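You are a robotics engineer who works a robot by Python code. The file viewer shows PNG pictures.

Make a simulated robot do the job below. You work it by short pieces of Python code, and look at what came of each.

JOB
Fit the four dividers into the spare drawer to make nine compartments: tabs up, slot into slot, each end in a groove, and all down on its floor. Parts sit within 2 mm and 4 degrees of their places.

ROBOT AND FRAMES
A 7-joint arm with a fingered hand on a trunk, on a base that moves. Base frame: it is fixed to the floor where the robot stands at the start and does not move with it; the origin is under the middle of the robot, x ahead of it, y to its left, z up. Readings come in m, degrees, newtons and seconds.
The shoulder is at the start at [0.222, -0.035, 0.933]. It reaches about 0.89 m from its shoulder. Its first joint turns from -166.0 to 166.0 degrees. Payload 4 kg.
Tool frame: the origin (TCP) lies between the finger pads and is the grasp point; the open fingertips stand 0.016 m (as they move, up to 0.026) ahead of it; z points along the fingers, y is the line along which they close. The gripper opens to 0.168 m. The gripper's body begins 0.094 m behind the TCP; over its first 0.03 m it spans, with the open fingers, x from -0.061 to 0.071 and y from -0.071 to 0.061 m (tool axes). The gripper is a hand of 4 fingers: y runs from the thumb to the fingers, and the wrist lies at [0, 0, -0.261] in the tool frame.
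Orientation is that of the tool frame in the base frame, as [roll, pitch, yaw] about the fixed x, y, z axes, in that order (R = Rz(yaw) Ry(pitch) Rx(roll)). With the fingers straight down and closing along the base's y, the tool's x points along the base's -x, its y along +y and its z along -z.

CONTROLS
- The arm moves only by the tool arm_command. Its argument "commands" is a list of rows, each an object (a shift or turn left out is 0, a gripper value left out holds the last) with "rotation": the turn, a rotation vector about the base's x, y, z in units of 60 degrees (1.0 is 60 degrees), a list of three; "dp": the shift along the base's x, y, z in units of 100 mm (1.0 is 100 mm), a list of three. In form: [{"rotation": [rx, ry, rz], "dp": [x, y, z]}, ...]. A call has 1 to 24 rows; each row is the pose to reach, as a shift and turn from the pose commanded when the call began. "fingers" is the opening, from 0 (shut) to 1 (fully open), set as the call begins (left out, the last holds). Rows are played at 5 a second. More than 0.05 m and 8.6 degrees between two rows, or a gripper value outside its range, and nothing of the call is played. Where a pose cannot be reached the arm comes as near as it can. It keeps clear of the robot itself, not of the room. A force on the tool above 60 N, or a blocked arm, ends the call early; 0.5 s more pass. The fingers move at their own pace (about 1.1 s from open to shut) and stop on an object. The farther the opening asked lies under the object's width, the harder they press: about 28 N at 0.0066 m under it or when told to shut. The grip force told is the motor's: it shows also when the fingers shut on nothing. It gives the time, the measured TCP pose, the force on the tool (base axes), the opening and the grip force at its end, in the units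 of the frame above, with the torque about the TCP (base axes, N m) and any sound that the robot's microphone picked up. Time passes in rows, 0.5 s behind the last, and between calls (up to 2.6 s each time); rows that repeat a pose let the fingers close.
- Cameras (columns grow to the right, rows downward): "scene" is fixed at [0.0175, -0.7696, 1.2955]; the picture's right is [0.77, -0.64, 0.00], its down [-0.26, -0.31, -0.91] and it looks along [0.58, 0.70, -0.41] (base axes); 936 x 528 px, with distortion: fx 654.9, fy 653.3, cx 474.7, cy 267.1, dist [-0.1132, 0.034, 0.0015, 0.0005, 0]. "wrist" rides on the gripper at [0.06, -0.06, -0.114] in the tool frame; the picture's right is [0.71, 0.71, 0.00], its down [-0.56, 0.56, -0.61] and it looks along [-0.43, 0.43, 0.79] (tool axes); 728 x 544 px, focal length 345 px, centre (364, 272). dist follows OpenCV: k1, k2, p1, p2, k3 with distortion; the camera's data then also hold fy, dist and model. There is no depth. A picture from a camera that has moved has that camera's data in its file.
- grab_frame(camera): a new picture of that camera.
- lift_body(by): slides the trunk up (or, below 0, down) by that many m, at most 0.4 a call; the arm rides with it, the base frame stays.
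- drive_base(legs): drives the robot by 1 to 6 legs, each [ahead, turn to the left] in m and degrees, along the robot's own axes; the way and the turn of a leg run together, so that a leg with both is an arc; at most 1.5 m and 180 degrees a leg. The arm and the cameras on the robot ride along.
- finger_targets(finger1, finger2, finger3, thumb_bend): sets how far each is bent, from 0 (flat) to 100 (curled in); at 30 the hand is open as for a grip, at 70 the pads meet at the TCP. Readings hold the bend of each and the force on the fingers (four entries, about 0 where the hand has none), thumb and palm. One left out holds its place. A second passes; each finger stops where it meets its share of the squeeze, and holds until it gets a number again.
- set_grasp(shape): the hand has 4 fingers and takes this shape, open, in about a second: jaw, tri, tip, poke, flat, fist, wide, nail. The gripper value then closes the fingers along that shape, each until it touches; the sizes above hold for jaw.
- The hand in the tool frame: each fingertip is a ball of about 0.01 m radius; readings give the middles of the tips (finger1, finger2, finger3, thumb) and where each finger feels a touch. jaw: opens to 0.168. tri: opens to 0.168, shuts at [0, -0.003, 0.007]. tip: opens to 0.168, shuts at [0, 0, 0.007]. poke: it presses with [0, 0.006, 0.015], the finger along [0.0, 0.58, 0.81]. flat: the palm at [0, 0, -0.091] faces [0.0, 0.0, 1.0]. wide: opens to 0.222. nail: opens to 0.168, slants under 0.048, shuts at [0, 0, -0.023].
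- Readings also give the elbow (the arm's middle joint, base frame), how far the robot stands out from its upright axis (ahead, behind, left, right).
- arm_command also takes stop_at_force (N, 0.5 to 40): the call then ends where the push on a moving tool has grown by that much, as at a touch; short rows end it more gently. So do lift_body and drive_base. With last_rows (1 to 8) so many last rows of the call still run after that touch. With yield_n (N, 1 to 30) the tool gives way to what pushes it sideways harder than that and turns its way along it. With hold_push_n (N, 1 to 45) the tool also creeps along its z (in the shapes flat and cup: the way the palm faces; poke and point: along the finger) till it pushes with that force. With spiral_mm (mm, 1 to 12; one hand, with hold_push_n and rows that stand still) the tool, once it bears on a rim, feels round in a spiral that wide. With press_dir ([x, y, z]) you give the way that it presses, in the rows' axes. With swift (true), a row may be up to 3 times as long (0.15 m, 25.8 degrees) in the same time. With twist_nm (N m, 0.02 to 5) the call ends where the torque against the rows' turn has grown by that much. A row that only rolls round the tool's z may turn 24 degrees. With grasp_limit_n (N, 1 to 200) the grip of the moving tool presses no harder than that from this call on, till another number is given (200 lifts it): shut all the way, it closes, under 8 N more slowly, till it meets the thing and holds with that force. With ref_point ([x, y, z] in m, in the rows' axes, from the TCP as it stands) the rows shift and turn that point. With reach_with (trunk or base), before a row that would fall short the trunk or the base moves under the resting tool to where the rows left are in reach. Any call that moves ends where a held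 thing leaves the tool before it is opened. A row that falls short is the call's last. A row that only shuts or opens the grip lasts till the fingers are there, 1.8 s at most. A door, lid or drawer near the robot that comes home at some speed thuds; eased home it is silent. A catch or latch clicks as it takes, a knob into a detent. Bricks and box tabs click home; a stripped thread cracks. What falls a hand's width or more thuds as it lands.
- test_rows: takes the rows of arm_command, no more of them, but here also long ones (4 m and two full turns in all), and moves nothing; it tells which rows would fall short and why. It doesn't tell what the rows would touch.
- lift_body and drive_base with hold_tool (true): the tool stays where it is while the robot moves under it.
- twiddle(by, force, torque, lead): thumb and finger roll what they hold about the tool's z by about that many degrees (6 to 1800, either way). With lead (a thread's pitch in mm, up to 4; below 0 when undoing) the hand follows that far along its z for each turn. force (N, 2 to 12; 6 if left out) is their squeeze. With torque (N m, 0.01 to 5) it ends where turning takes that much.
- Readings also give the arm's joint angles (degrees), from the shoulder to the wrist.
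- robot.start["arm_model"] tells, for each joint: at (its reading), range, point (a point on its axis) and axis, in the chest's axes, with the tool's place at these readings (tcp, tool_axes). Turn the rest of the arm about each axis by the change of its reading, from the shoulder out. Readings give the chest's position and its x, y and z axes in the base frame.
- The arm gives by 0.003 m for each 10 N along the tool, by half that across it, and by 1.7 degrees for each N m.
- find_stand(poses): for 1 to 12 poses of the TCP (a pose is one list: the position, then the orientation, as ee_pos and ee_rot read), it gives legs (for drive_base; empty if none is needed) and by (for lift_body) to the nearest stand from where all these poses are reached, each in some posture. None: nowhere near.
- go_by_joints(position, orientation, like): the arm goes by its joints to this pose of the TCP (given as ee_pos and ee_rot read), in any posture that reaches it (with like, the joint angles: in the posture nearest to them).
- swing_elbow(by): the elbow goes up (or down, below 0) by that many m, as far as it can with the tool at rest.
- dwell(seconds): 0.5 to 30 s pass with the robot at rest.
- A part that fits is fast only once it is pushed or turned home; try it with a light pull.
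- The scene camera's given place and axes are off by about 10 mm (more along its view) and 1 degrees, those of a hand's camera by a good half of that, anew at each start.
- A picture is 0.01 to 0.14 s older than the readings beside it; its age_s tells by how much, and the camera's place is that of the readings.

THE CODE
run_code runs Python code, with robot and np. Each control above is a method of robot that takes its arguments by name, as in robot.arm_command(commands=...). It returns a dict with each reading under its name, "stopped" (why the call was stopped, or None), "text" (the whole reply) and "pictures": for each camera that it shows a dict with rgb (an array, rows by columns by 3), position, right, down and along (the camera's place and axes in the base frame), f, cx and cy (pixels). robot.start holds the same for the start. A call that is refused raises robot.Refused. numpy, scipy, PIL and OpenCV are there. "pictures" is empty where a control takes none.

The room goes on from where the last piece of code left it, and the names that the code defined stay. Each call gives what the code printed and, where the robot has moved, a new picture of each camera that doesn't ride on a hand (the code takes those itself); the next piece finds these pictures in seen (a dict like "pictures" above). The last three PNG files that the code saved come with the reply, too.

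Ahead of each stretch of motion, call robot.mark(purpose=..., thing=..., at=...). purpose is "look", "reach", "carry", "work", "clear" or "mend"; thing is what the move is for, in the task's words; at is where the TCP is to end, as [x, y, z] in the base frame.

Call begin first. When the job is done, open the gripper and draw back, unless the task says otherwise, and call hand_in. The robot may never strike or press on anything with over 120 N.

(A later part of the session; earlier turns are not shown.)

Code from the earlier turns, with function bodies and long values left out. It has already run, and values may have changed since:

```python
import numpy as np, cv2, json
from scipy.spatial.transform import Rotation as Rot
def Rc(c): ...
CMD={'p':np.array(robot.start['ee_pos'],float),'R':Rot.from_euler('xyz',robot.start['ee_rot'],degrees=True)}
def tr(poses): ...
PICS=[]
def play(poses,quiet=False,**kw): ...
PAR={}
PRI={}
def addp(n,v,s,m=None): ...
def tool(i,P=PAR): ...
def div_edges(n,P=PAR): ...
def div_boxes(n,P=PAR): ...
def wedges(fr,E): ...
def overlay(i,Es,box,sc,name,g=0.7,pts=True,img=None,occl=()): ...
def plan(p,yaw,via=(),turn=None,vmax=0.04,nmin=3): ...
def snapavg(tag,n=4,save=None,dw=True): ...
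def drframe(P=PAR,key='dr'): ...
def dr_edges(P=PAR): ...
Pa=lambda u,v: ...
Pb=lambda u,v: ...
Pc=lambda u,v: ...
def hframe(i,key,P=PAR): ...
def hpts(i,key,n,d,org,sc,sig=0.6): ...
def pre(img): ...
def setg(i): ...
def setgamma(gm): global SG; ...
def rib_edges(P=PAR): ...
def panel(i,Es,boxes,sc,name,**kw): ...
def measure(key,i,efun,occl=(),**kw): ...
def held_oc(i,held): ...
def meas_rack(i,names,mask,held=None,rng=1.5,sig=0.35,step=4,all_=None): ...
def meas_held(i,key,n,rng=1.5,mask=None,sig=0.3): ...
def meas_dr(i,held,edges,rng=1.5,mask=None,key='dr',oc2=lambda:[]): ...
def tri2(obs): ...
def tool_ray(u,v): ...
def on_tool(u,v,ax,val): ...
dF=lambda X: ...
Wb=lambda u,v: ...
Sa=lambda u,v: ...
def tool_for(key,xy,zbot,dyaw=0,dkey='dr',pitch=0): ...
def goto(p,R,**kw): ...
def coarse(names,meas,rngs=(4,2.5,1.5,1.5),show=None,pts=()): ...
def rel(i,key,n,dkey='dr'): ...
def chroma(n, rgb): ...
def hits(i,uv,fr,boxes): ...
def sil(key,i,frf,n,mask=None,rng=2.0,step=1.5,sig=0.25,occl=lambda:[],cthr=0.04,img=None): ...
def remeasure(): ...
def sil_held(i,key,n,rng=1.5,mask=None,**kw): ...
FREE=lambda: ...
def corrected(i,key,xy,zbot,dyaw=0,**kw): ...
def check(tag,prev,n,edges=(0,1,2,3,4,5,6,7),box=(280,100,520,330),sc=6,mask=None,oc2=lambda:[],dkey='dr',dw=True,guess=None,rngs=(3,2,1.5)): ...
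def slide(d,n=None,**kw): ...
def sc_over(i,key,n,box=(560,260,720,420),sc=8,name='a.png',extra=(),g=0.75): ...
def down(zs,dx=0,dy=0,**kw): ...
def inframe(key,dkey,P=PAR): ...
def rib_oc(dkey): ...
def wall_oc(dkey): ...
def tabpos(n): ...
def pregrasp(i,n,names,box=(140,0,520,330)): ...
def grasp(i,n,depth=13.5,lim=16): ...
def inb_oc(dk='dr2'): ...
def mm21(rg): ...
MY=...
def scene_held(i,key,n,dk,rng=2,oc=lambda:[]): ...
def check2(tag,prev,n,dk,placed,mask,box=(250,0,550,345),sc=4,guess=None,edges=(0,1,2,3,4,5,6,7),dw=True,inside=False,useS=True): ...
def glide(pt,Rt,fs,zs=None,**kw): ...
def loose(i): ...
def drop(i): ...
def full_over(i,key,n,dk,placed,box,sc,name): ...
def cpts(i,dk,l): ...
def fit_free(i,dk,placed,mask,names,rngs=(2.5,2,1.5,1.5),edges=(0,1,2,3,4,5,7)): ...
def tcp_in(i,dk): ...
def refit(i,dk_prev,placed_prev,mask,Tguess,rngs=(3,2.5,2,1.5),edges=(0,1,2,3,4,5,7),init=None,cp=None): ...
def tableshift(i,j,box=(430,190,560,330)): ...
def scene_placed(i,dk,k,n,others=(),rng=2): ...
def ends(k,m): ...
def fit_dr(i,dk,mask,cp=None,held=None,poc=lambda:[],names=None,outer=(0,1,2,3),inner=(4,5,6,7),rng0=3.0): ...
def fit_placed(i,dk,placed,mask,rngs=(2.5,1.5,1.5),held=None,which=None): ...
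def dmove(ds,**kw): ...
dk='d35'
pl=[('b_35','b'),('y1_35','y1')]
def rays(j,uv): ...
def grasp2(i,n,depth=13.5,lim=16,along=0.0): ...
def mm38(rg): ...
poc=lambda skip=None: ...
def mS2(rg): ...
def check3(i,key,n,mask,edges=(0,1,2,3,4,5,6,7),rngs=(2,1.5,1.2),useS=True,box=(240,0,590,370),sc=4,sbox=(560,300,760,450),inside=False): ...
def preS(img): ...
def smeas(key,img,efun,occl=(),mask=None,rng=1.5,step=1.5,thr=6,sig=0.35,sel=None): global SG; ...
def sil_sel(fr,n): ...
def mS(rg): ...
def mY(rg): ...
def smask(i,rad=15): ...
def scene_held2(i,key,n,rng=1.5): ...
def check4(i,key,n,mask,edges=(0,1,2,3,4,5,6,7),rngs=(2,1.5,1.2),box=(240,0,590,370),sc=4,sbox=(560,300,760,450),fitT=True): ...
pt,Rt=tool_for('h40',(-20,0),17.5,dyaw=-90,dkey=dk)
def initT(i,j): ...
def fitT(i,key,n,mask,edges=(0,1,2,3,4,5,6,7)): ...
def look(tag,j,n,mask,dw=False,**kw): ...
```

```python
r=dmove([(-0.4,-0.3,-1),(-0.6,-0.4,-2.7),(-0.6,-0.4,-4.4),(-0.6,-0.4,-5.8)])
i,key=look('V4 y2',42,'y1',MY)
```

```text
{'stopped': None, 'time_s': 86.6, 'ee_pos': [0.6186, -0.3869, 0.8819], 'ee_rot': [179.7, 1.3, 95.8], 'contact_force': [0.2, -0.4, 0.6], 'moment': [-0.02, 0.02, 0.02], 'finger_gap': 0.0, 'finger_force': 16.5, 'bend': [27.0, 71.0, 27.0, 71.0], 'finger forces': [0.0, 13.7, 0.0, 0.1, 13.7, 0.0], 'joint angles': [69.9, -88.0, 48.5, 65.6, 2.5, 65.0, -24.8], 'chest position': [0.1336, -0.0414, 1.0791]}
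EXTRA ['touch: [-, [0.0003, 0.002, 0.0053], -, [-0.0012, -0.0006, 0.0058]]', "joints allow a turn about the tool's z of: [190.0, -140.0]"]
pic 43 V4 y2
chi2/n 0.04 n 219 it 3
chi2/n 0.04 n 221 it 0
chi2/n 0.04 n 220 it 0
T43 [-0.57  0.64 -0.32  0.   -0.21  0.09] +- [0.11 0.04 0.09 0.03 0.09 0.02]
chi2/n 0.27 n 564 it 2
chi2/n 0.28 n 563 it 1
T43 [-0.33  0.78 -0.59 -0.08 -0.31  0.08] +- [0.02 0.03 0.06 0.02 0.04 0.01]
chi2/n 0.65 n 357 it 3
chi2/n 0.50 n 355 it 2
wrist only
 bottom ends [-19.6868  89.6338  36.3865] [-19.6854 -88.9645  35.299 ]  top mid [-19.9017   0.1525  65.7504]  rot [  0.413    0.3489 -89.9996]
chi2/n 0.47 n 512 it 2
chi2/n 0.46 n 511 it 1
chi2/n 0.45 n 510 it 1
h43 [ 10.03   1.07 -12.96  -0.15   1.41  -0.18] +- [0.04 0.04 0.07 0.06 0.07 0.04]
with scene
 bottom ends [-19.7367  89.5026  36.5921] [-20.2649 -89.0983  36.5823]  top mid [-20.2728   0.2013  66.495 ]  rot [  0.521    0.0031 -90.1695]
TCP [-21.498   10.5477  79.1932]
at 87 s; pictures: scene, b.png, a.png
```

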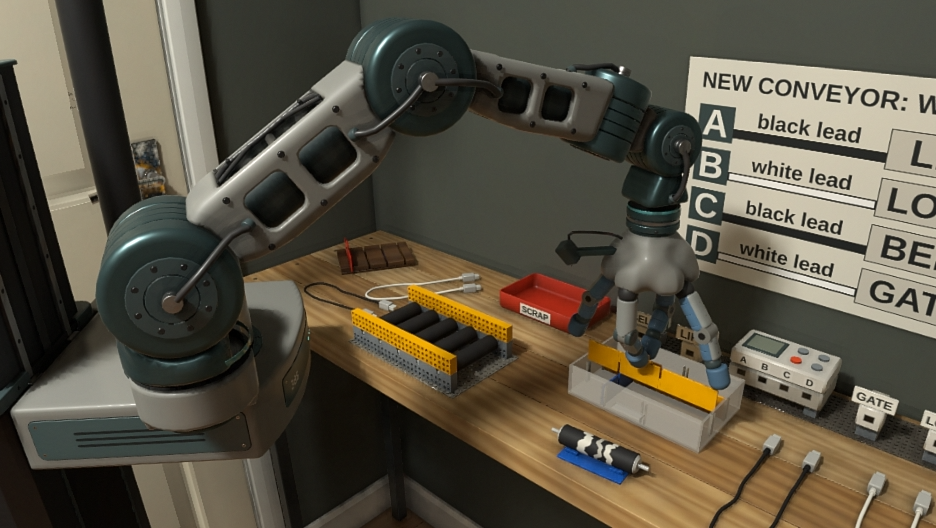

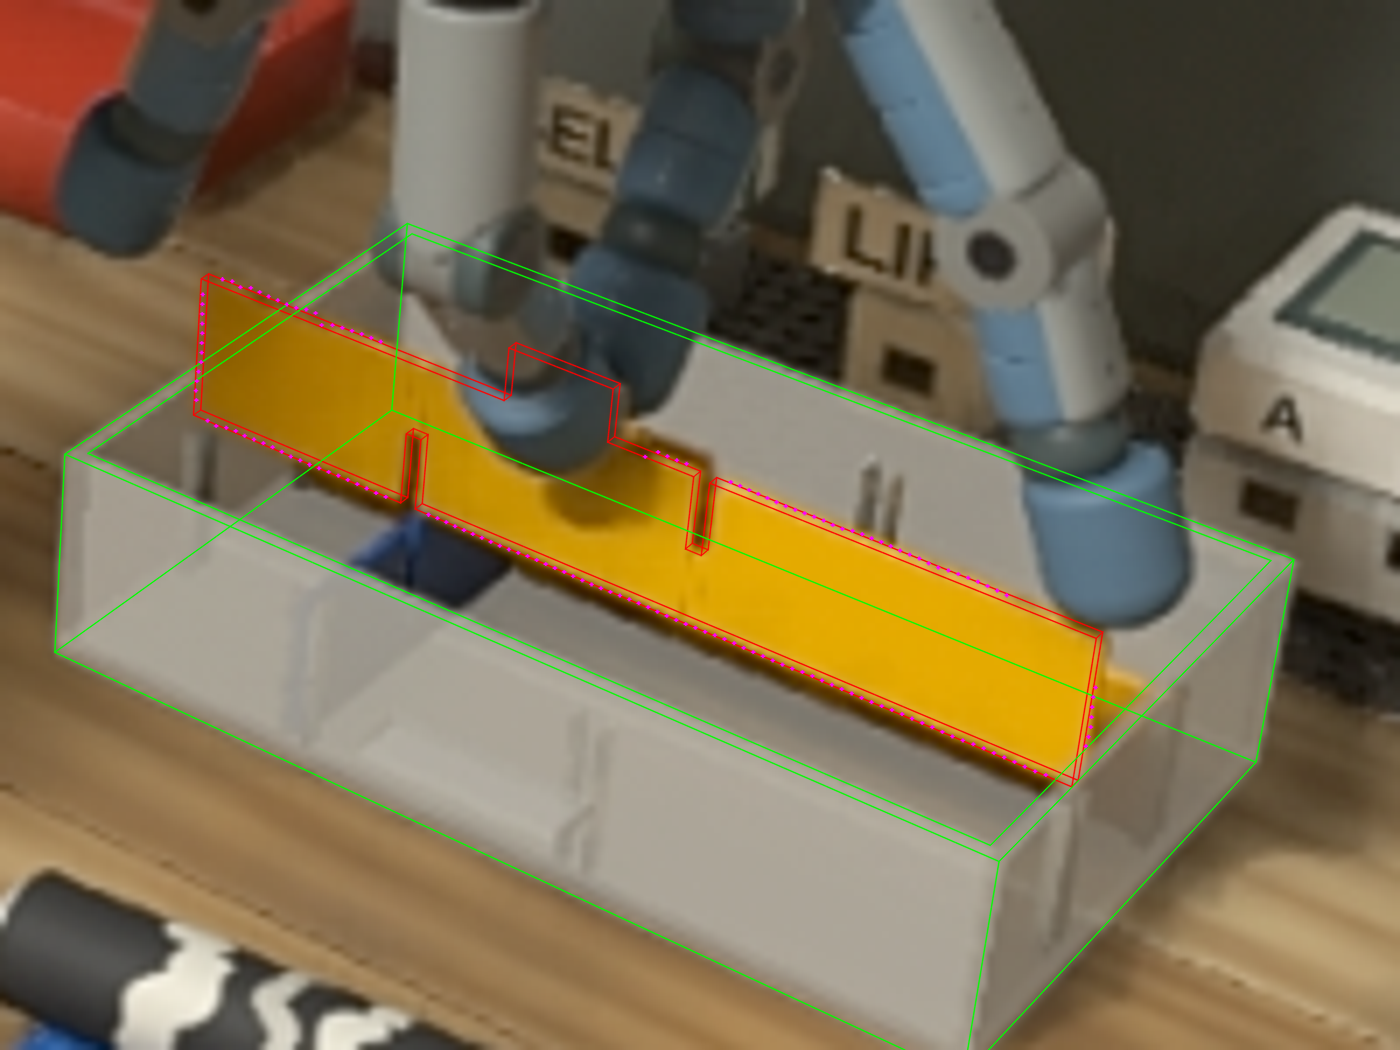

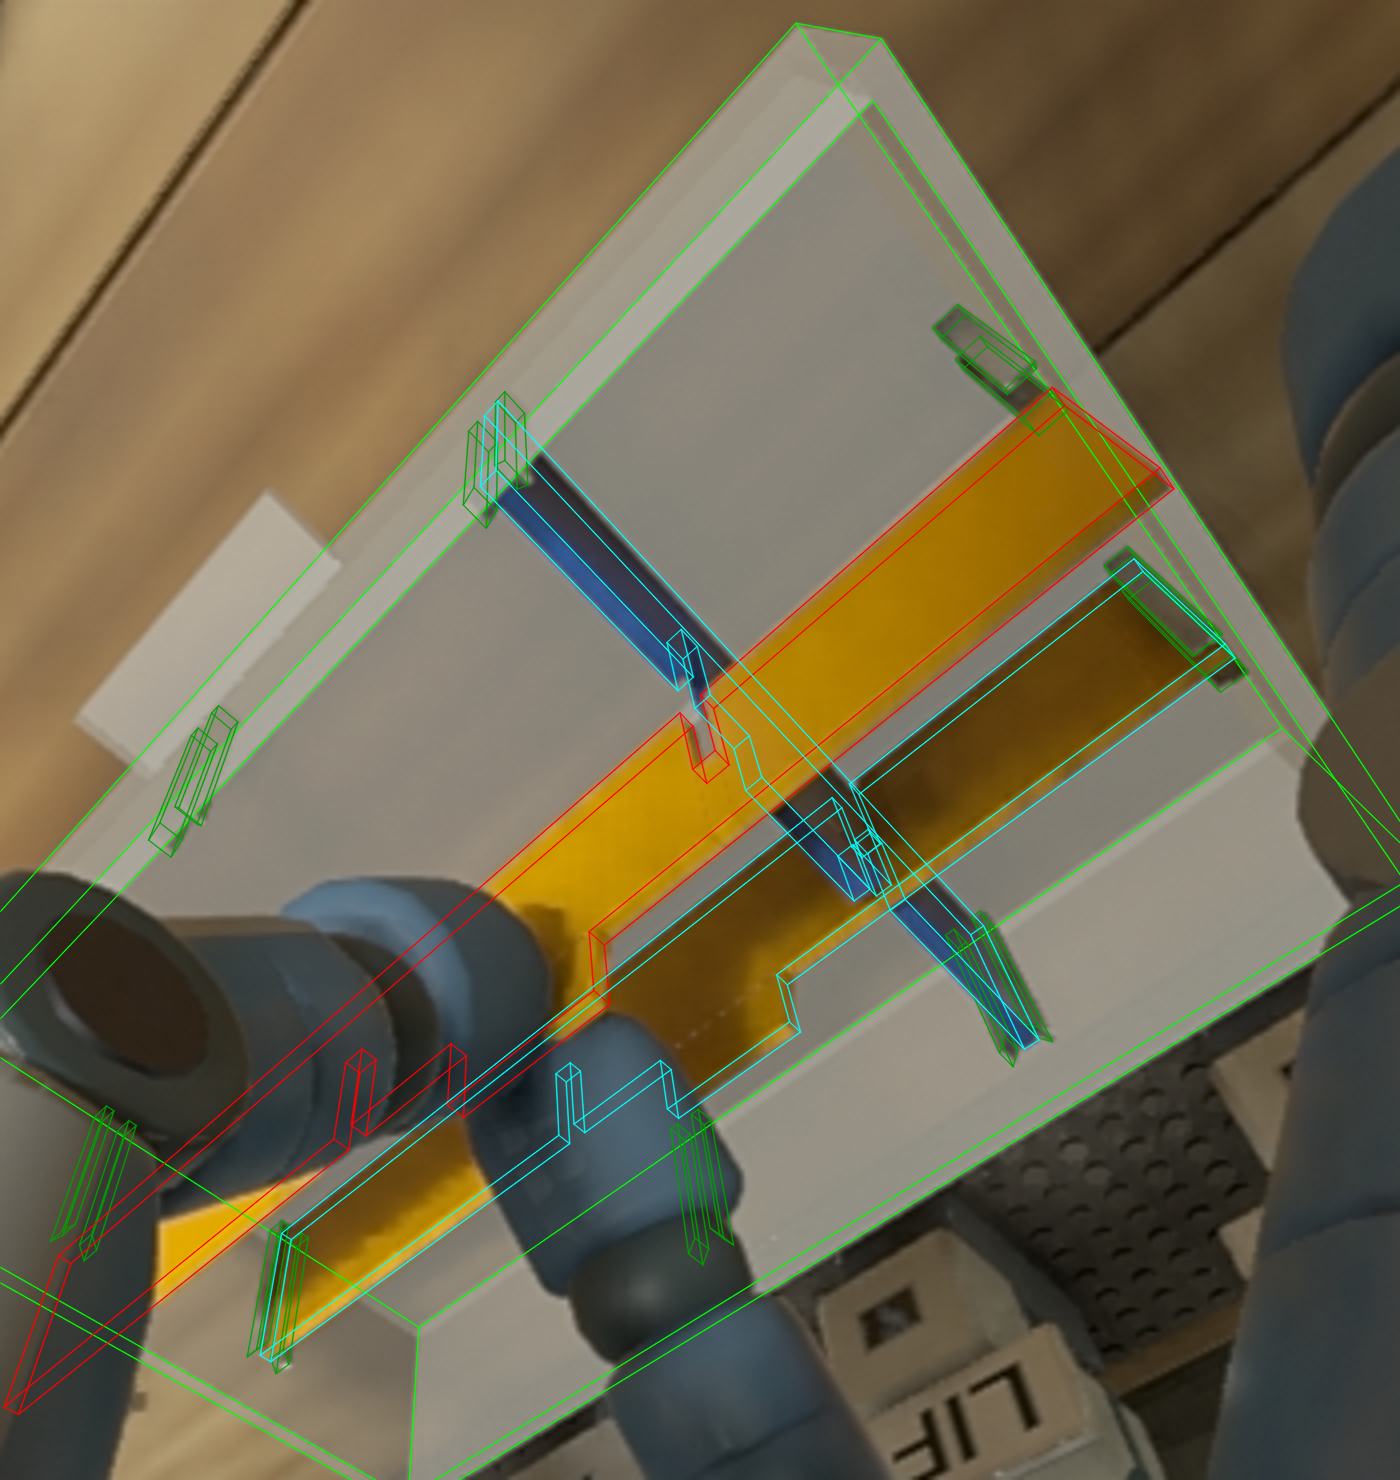

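```python
r=dmove([(0,0,-1.2),(0,0,-2.8),(0,0,-4.6),(0,0,-6.0)])
i,key=look('V5 y2',43,'y1',MY)
```

```text
{'stopped': None, 'time_s': 87.7, 'ee_pos': [0.618, -0.3872, 0.876], 'ee_rot': [179.7, 1.3, 95.8], 'contact_force': [-0.8, -0.2, 0.5], 'moment': [0.0, -0.02, -0.05], 'finger_gap': 0.0, 'finger_force': 15.7, 'bend': [27.0, 71.0, 27.0, 71.0], 'finger forces': [0.0, 13.8, 0.0, 0.0, 13.9, 0.1], 'joint angles': [69.9, -88.0, 49.0, 65.9, 2.4, 64.2, -24.7], 'chest position': [0.1336, -0.0414, 1.0791]}
EXTRA ['touch: [-, [0.0005, 0.0017, 0.0054], -, [0.0, -0.001, 0.005]]', "joints allow a turn about the tool's z of: [190.0, -140.0]"]
pic 44 V5 y2
chi2/n 0.06 n 218 it 3
chi2/n 0.09 n 216 it 1
chi2/n 0.05 n 215 it 0
T44 [-0.91  0.82 -0.39 -0.   -0.29  0.04] +- [0.1  0.03 0.09 0.03 0.09 0.02]
chi2/n 0.32 n 564 it 2
chi2/n 0.31 n 565 it 0
T44 [-0.62  0.95 -0.62 -0.09 -0.35  0.03] +- [0.02 0.02 0.06 0.02 0.04 0.01]
chi2/n 0.54 n 352 it 2
chi2/n 0.51 n 350 it 2
wrist only
 bottom ends [-19.9313  89.7796  30.3795] [-19.9625 -88.8194  29.3971]  top mid [-20.0669   0.3157  59.7966]  rot [  0.2298   0.3151 -90.01  ]
chi2/n 0.57 n 503 it 2
chi2/n 0.56 n 499 it 1
chi2/n 0.56 n 499 it 1
h44 [  9.97   1.02 -12.87  -0.25   1.29  -0.23] +- [0.04 0.05 0.07 0.06 0.07 0.05]
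with scene
 bottom ends [-19.9468  89.6539  30.5539] [-20.5953 -88.9463  30.9111]  top mid [-20.4903   0.4144  60.6407]  rot [  0.4204  -0.1146 -90.208 ]
TCP [-21.6579  10.7012  73.2457]
at 88 s; pictures: scene, b.png, a.png
```

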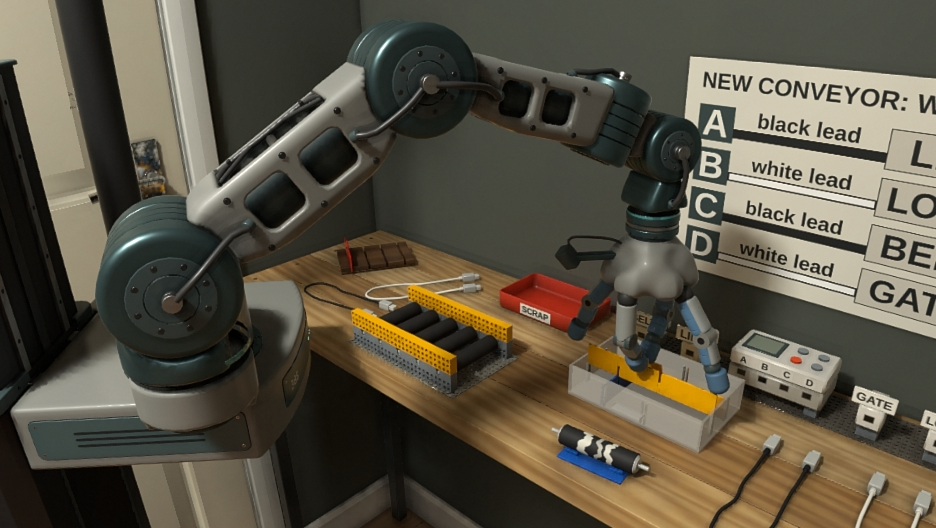

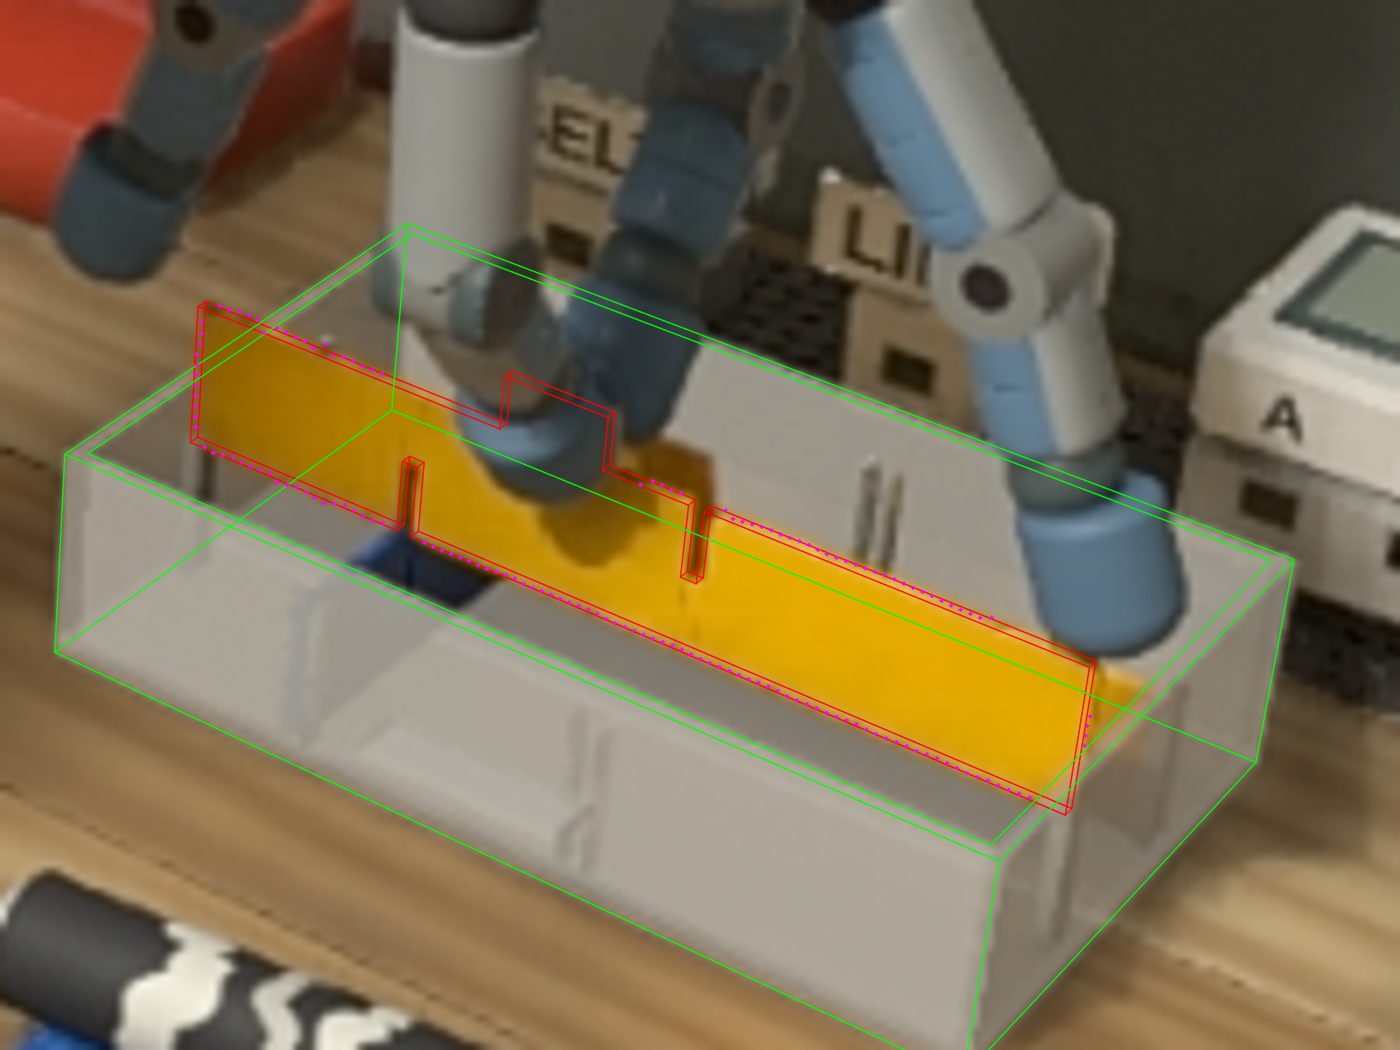

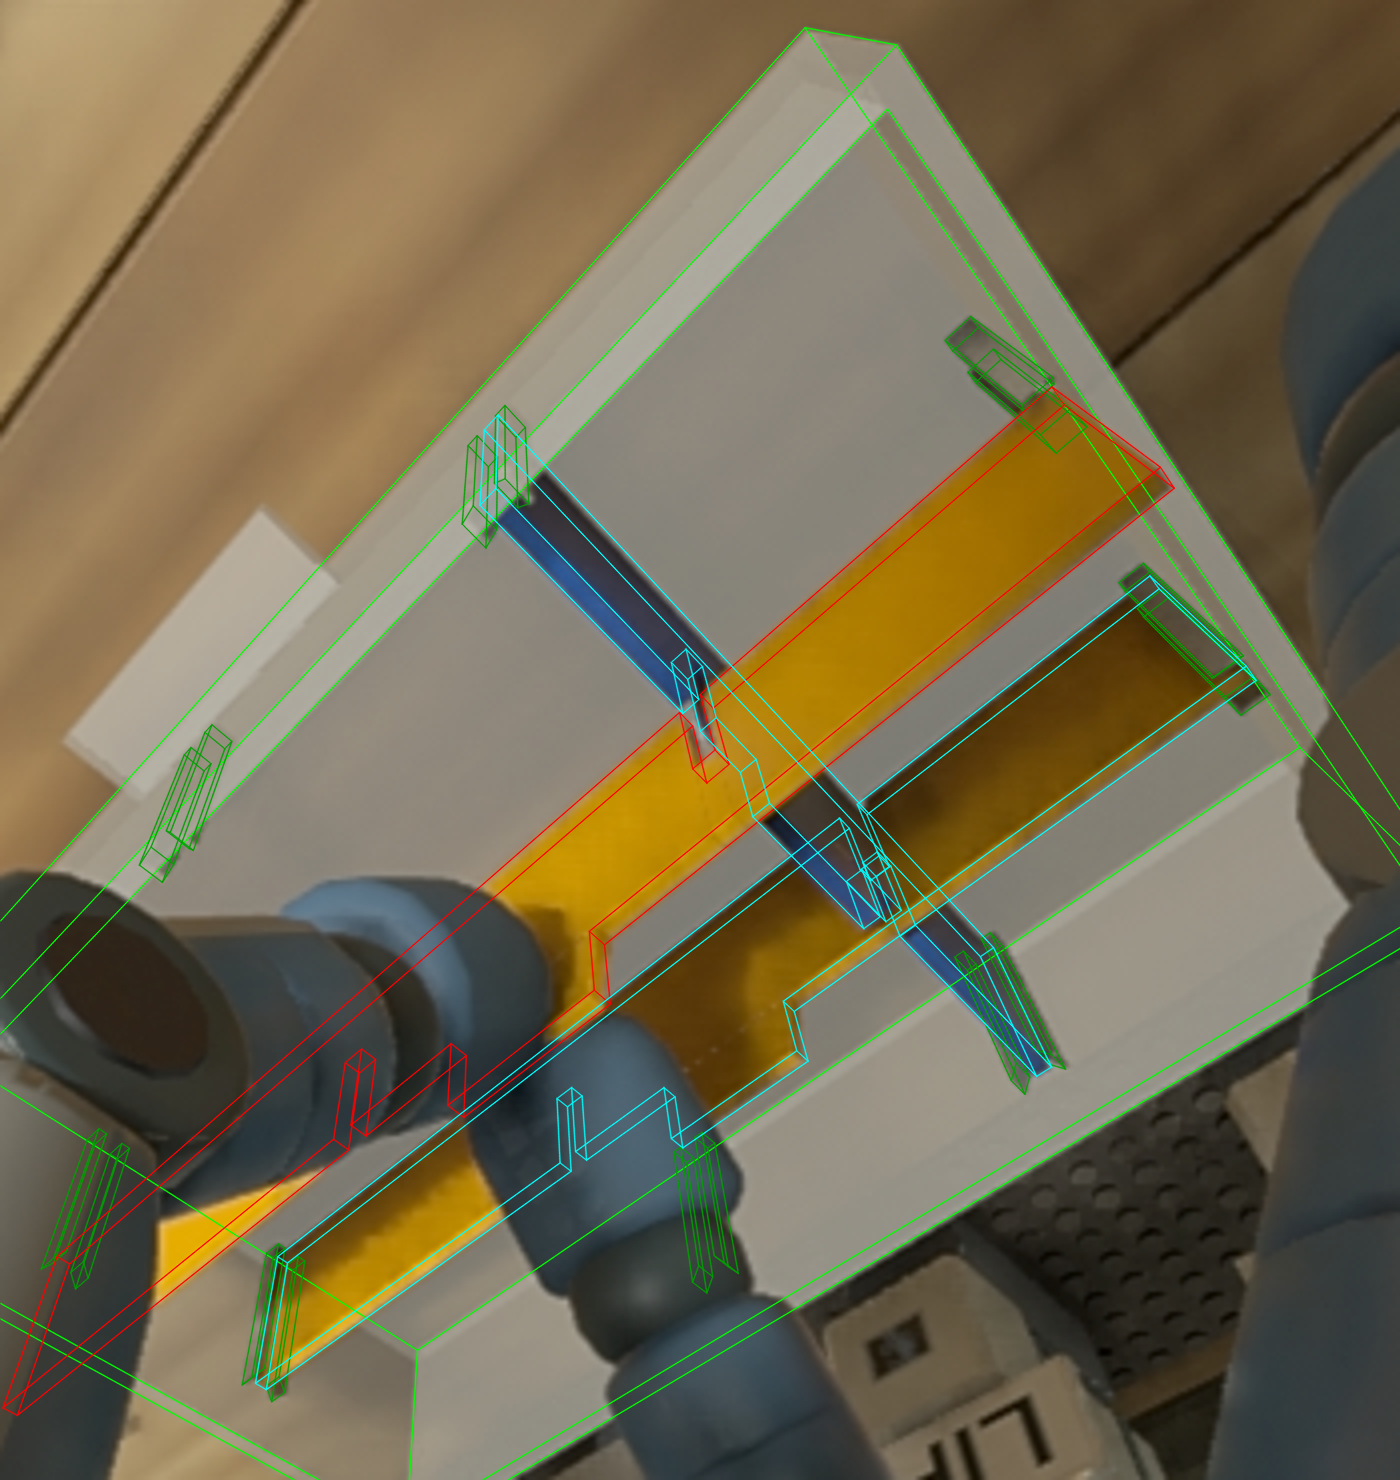

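```python
r=dmove([(0.1,-0.1,-2),(0.15,-0.2,-5),(0.15,-0.2,-8),(0.15,-0.2,-11),(0.15,-0.2,-13.3),(0.15,-0.2,-14.8)],stop_at_force=3.5)
i,key=look('V6 y2',44,'y1',MY)
```

```text
{'stopped': None, 'time_s': 89.3, 'ee_pos': [0.6182, -0.3859, 0.8606], 'ee_rot': [179.7, 1.3, 95.8], 'contact_force': [-0.2, 0.3, -0.5], 'moment': [0.01, 0.02, 0.01], 'finger_gap': 0.0, 'finger_force': 16.1, 'bend': [27.0, 71.0, 27.0, 71.0], 'finger forces': [0.1, 13.9, 0.0, 0.0, 13.9, 0.0], 'joint angles': [69.9, -88.0, 50.4, 66.5, 2.2, 62.2, -24.5], 'chest position': [0.1337, -0.0414, 1.0791]}
EXTRA ['touch: [-, [-0.0003, 0.0027, 0.0053], -, [0.0003, -0.0011, 0.0059]]', "joints allow a turn about the tool's z of: [190.0, -140.0]"]
pic 45 V6 y2
chi2/n 0.18 n 205 it 5
chi2/n 0.06 n 203 it 1
chi2/n 0.06 n 202 it 0
T45 [-0.55 -0.21 -0.05  0.02 -0.26  0.04] +- [0.08 0.03 0.09 0.03 0.09 0.02]
chi2/n 0.38 n 591 it 3
chi2/n 0.34 n 592 it 1
T45 [-0.22 -0.12 -0.22 -0.05 -0.28  0.05] +- [0.01 0.02 0.05 0.02 0.03 0.01]
chi2/n 0.53 n 324 it 2
chi2/n 0.44 n 326 it 2
wrist only
 bottom ends [-19.6453  89.9614  15.7679] [-19.7024 -88.6376  14.8068]  top mid [-19.8864   0.501   45.1952]  rot [  0.4071   0.3083 -90.0183]
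chi2/n 0.44 n 384 it 2
chi2/n 0.50 n 390 it 2
chi2/n 0.48 n 389 it 1
h45 [ 10.01   1.12 -13.2   -0.17   1.44  -0.13] +- [0.04 0.06 0.1  0.06 0.1  0.06]
with scene
 bottom ends [-19.5572  89.8612  15.5696] [-19.9496 -88.74    15.4334]  top mid [-19.9892   0.5383  45.4096]  rot [  0.4516   0.0437 -90.1259]
TCP [-21.2531  10.8655  58.354 ]
at 89 s; pictures: scene, b.png, a.png
```

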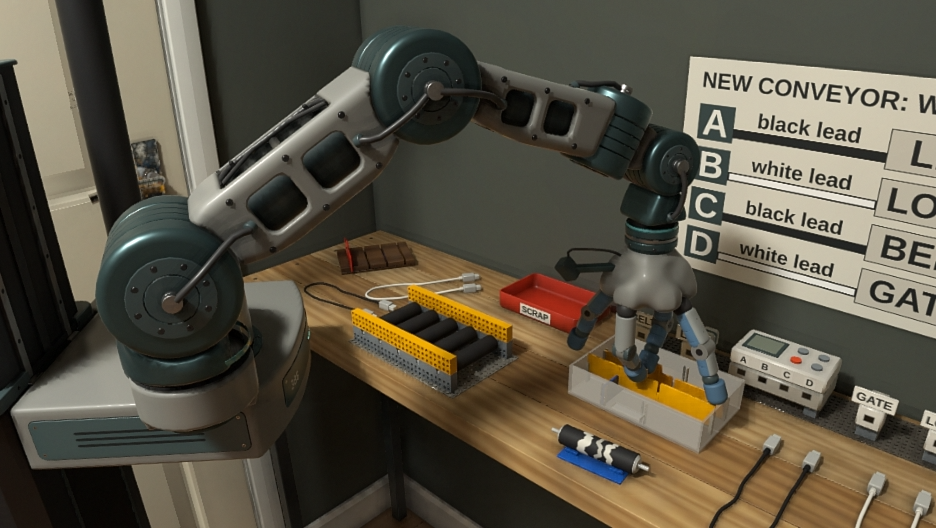

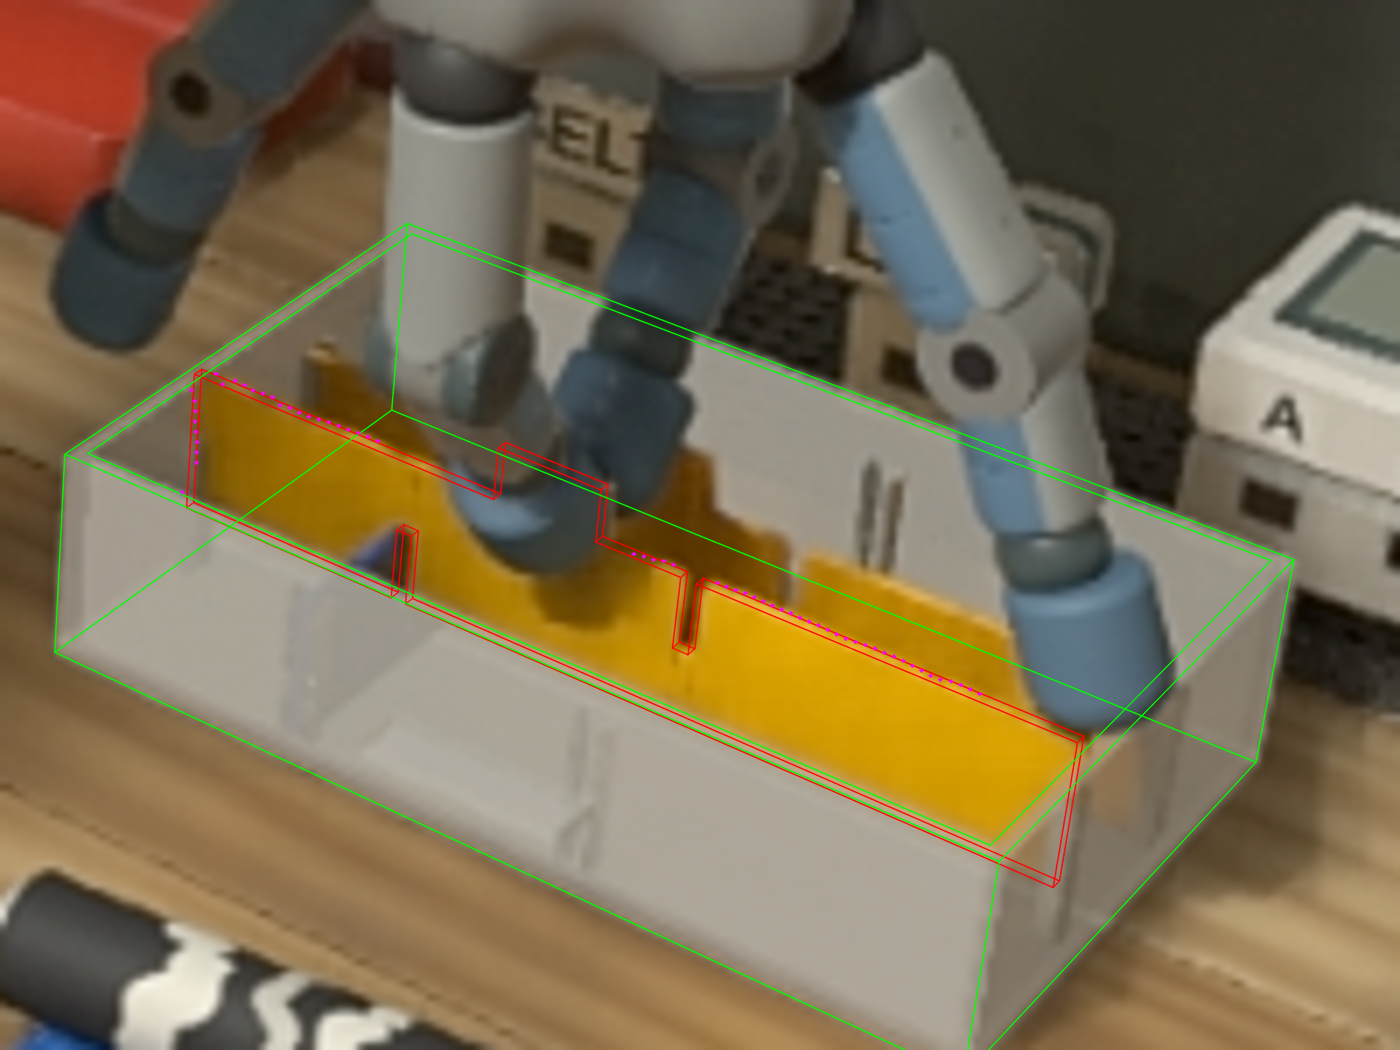

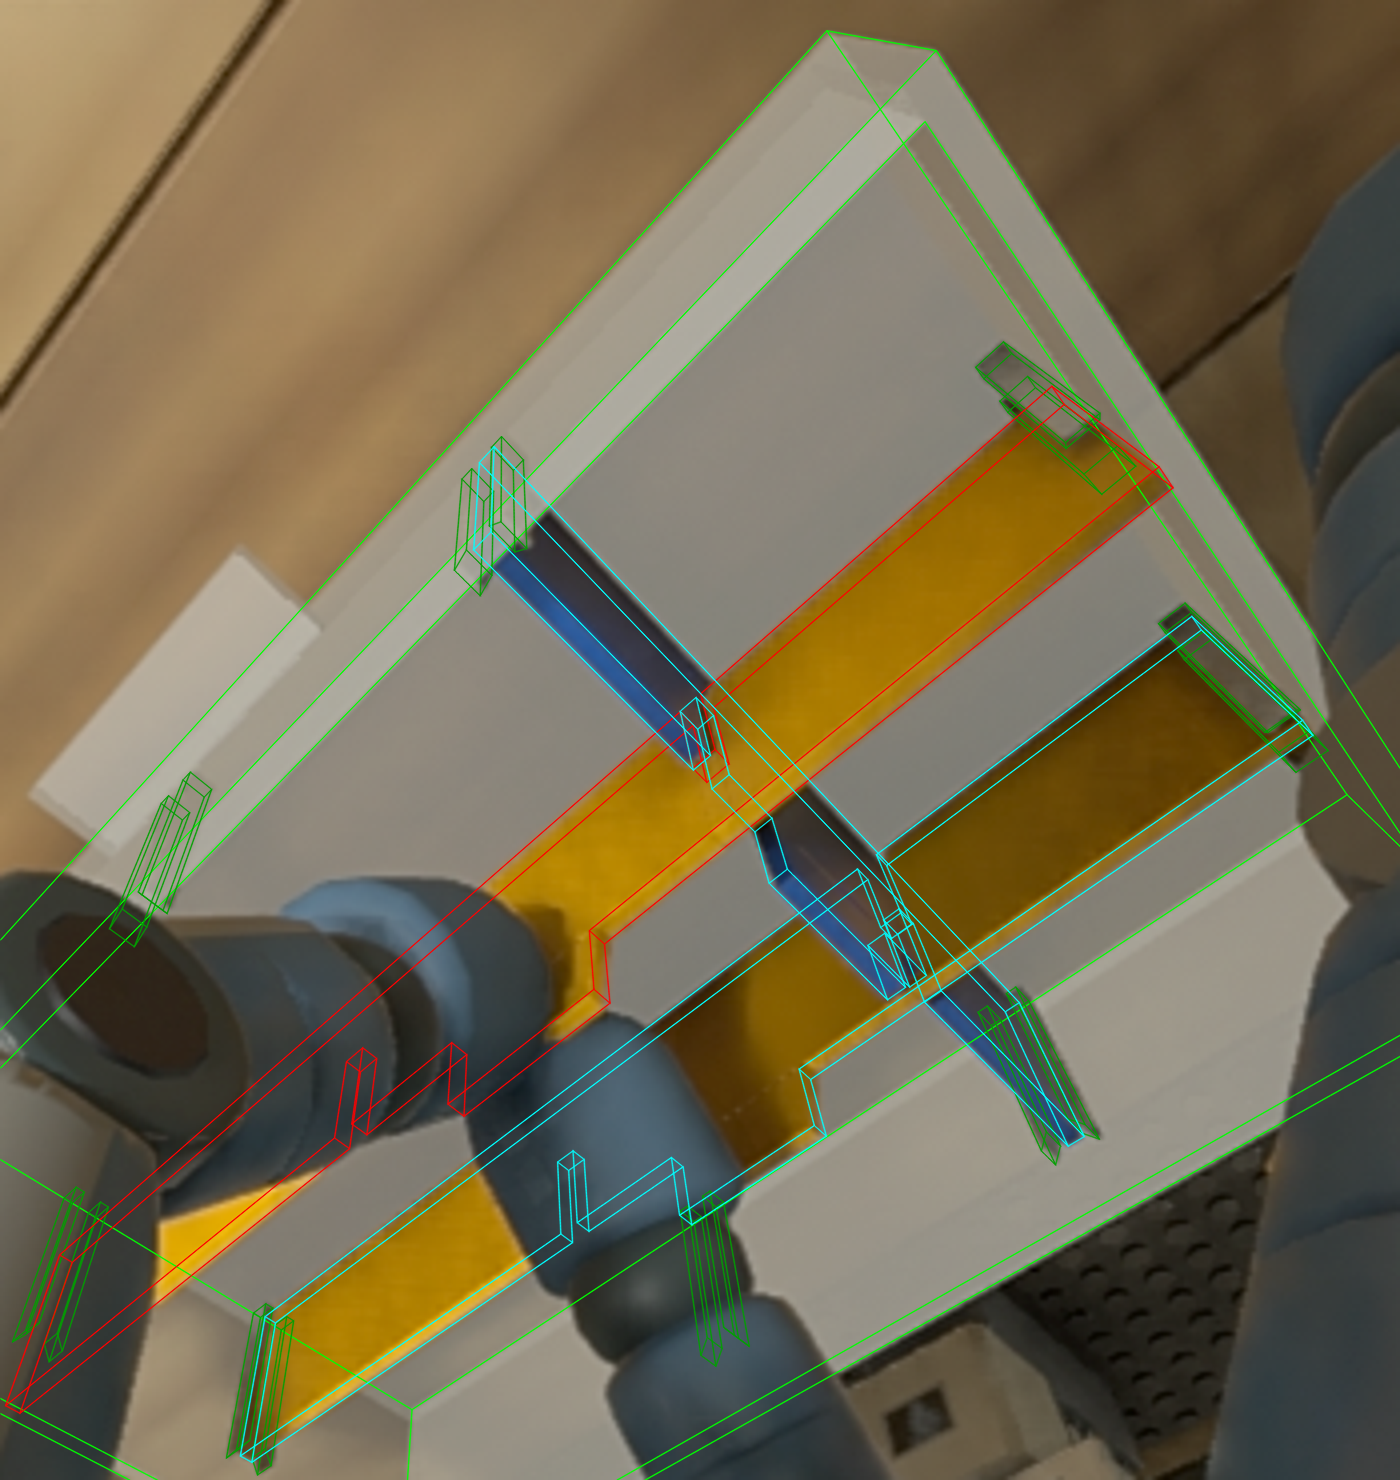

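```python
robot.mark(purpose='clear',thing='second long divider',at=[float(x) for x in CMD['p']])
r=play([(CMD['p'],CMD['R'])],fingers=0.055); print(r['fingertips'])
i=snapavg('y2 released',dw=False); setg(i)
initT(i,45); addp('y2_46',[-20,0.3,33,0,0,-90],[1,1,3,2,2,.5]); pl2=pl+[('y2_46','y1')]
full_over(i,None,None,dk,pl2,(240,0,590,370),4,'a.png')
overlay('S',[(wedges(inframe('y2_46',dk),div_edges('y1')),(255,0,0))],(560,300,760,450),7,'b.png',img=np.round(PICS[i]['S']).astype(np.uint8),g=0.8,pts=False)
```

```text
{'stopped': None, 'time_s': 90.6, 'ee_pos': [0.6182, -0.3859, 0.8608], 'ee_rot': [179.7, 1.3, 95.8], 'contact_force': [-0.1, -0.6, 1.2], 'moment': [0.01, -0.01, -0.04], 'finger_gap': 0.0101, 'finger_force': 0.1, 'bend': [8.0, 68.0, 11.0, 67.0], 'finger forces': [0.1, 0.0, 0.0, 0.0, 0.1, 0.0], 'joint angles': [70.0, -88.1, 50.4, 66.5, 2.2, 62.2, -24.5], 'chest position': [0.1336, -0.0414, 1.0791]}
EXTRA ['mean force: [0.02, 0.09, -0.06]', "joints allow a turn about the tool's z of: [190.0, -140.0]"]
[[0.12, -0.0002, -0.0093], [-0.0002, 0.0121, 0.0078], [-0.1155, 0.0004, -0.0062], [-0.0003, -0.0142, 0.0058]]
pic 46 y2 released
at 91 s; pictures: scene, a.png, b.png
```

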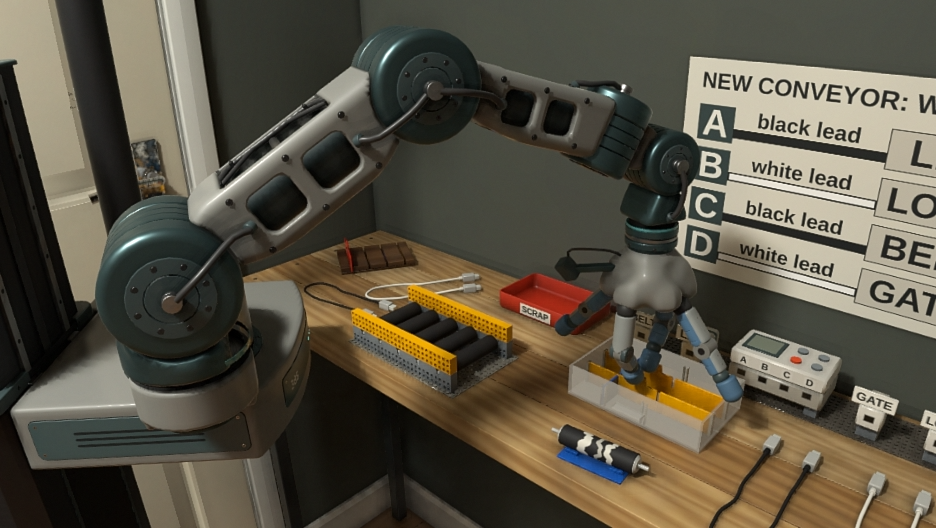

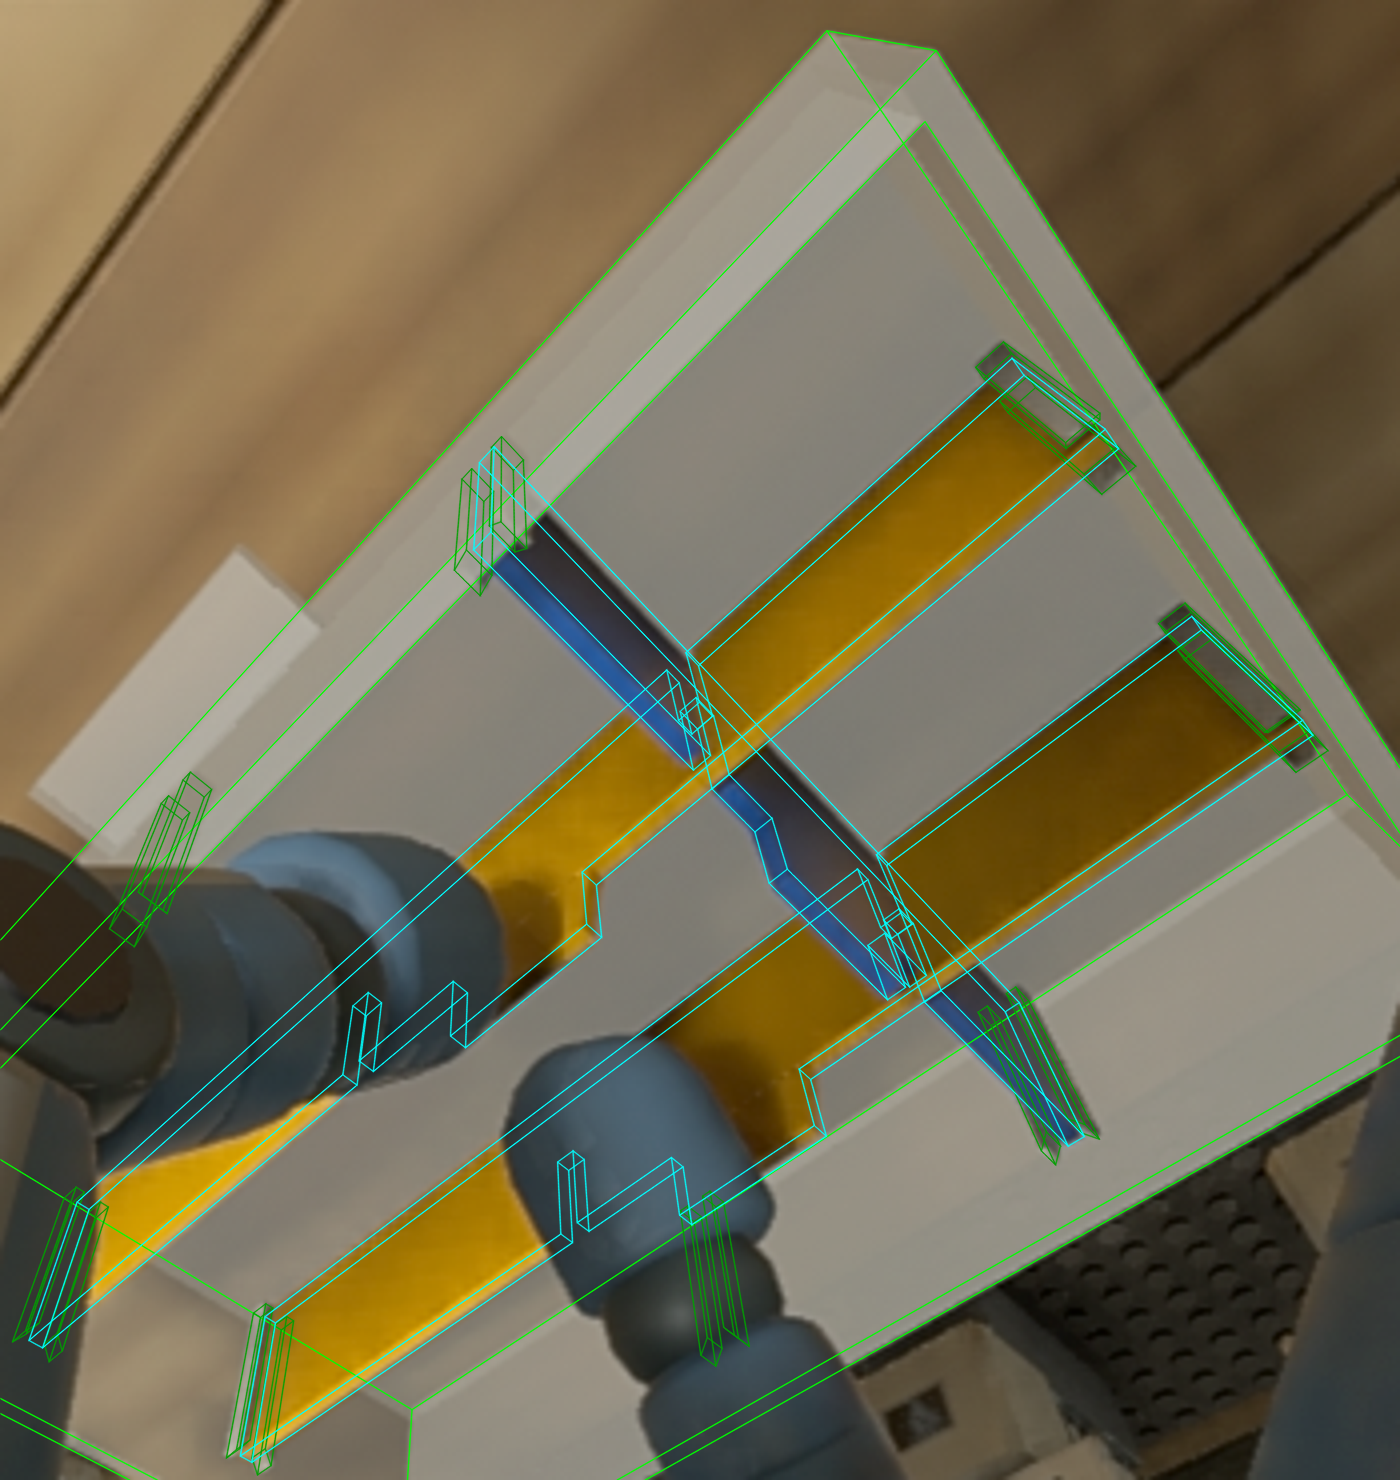

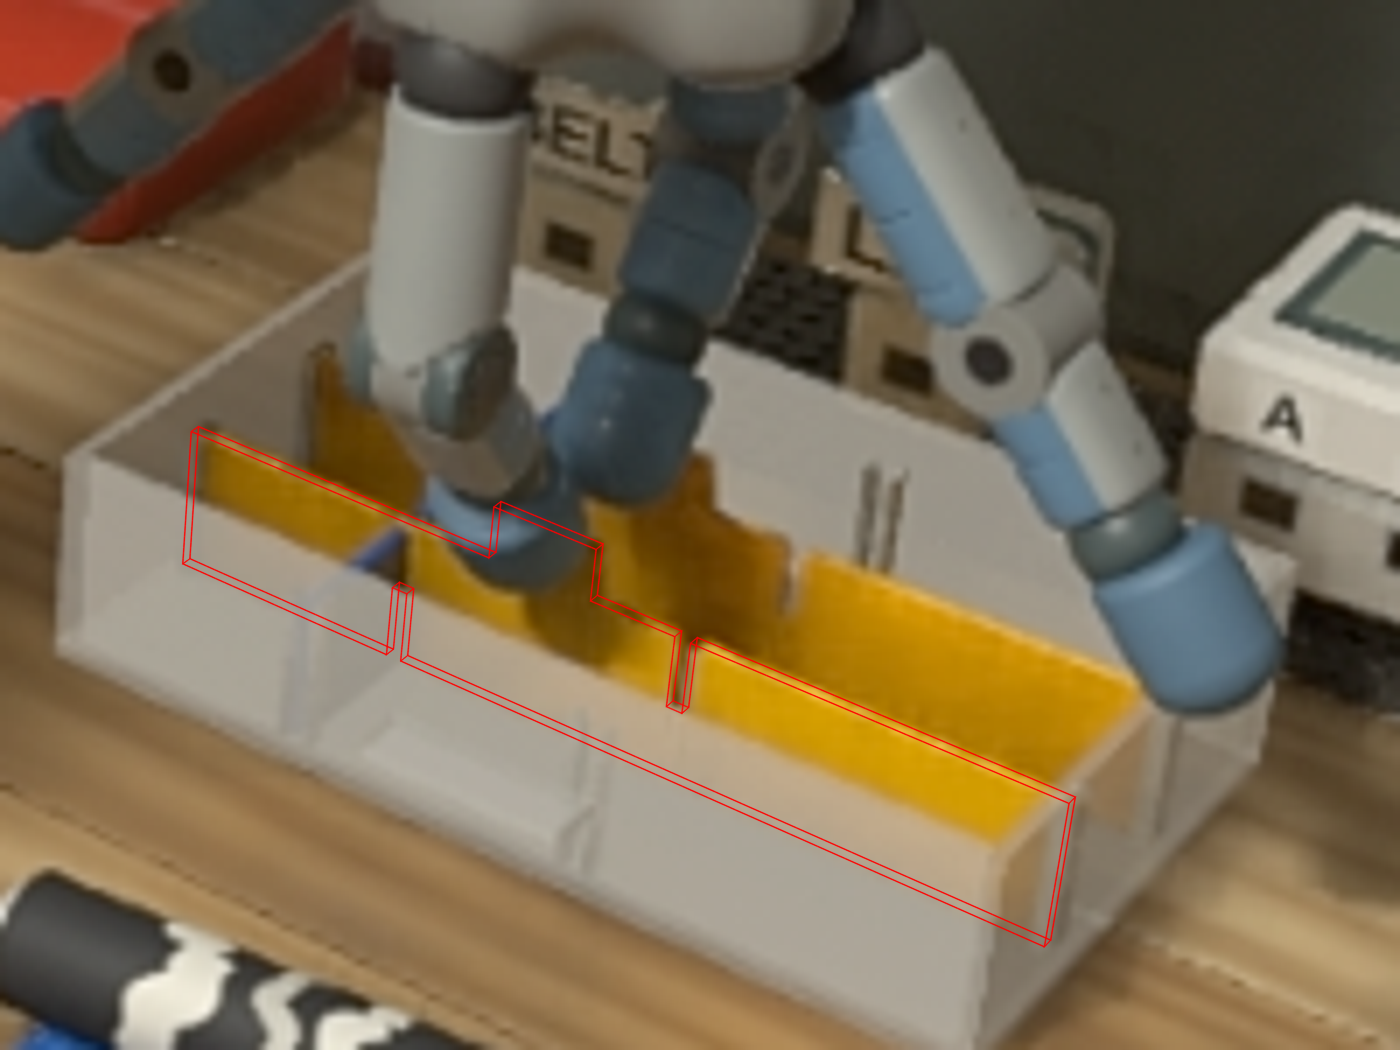

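```python
pl=pl2
pg=tabpos('r')+np.array([0.0,0.0,0.046]); print(pg)
p0=CMD['p'].copy()
robot.mark(purpose='reach',thing='red short divider',at=[float(x) for x in pg])
P=plan(pg,65.4,via=[(p0+[0,0,0.03],0.0),((0.613,-0.33,0.922),0.08),((0.597,-0.05,0.932),0.55),((0.585,0.21,0.908),0.97)])
print(len(P),tr(P)); print(np.round([q[0] for q in P[:6]],4))
```

```text
[0.5817 0.2686 0.8831]
20 every row is in reach
fingertips at the last pose, as now bent (base frame): [[0.632, 0.377, 0.892], [0.594, 0.263, 0.876], [0.534, 0.162, 0.89], [0.569, 0.274, 0.877]]
[[ 0.6181 -0.3863  0.876 ]
 [ 0.6172 -0.3778  0.9036]
 [ 0.6141 -0.3434  0.9195]
 [ 0.6112 -0.3056  0.924 ]
 [ 0.6087 -0.2675  0.9265]
 [ 0.6064 -0.2293  0.9284]]
at 91 s; pictures: scene
```

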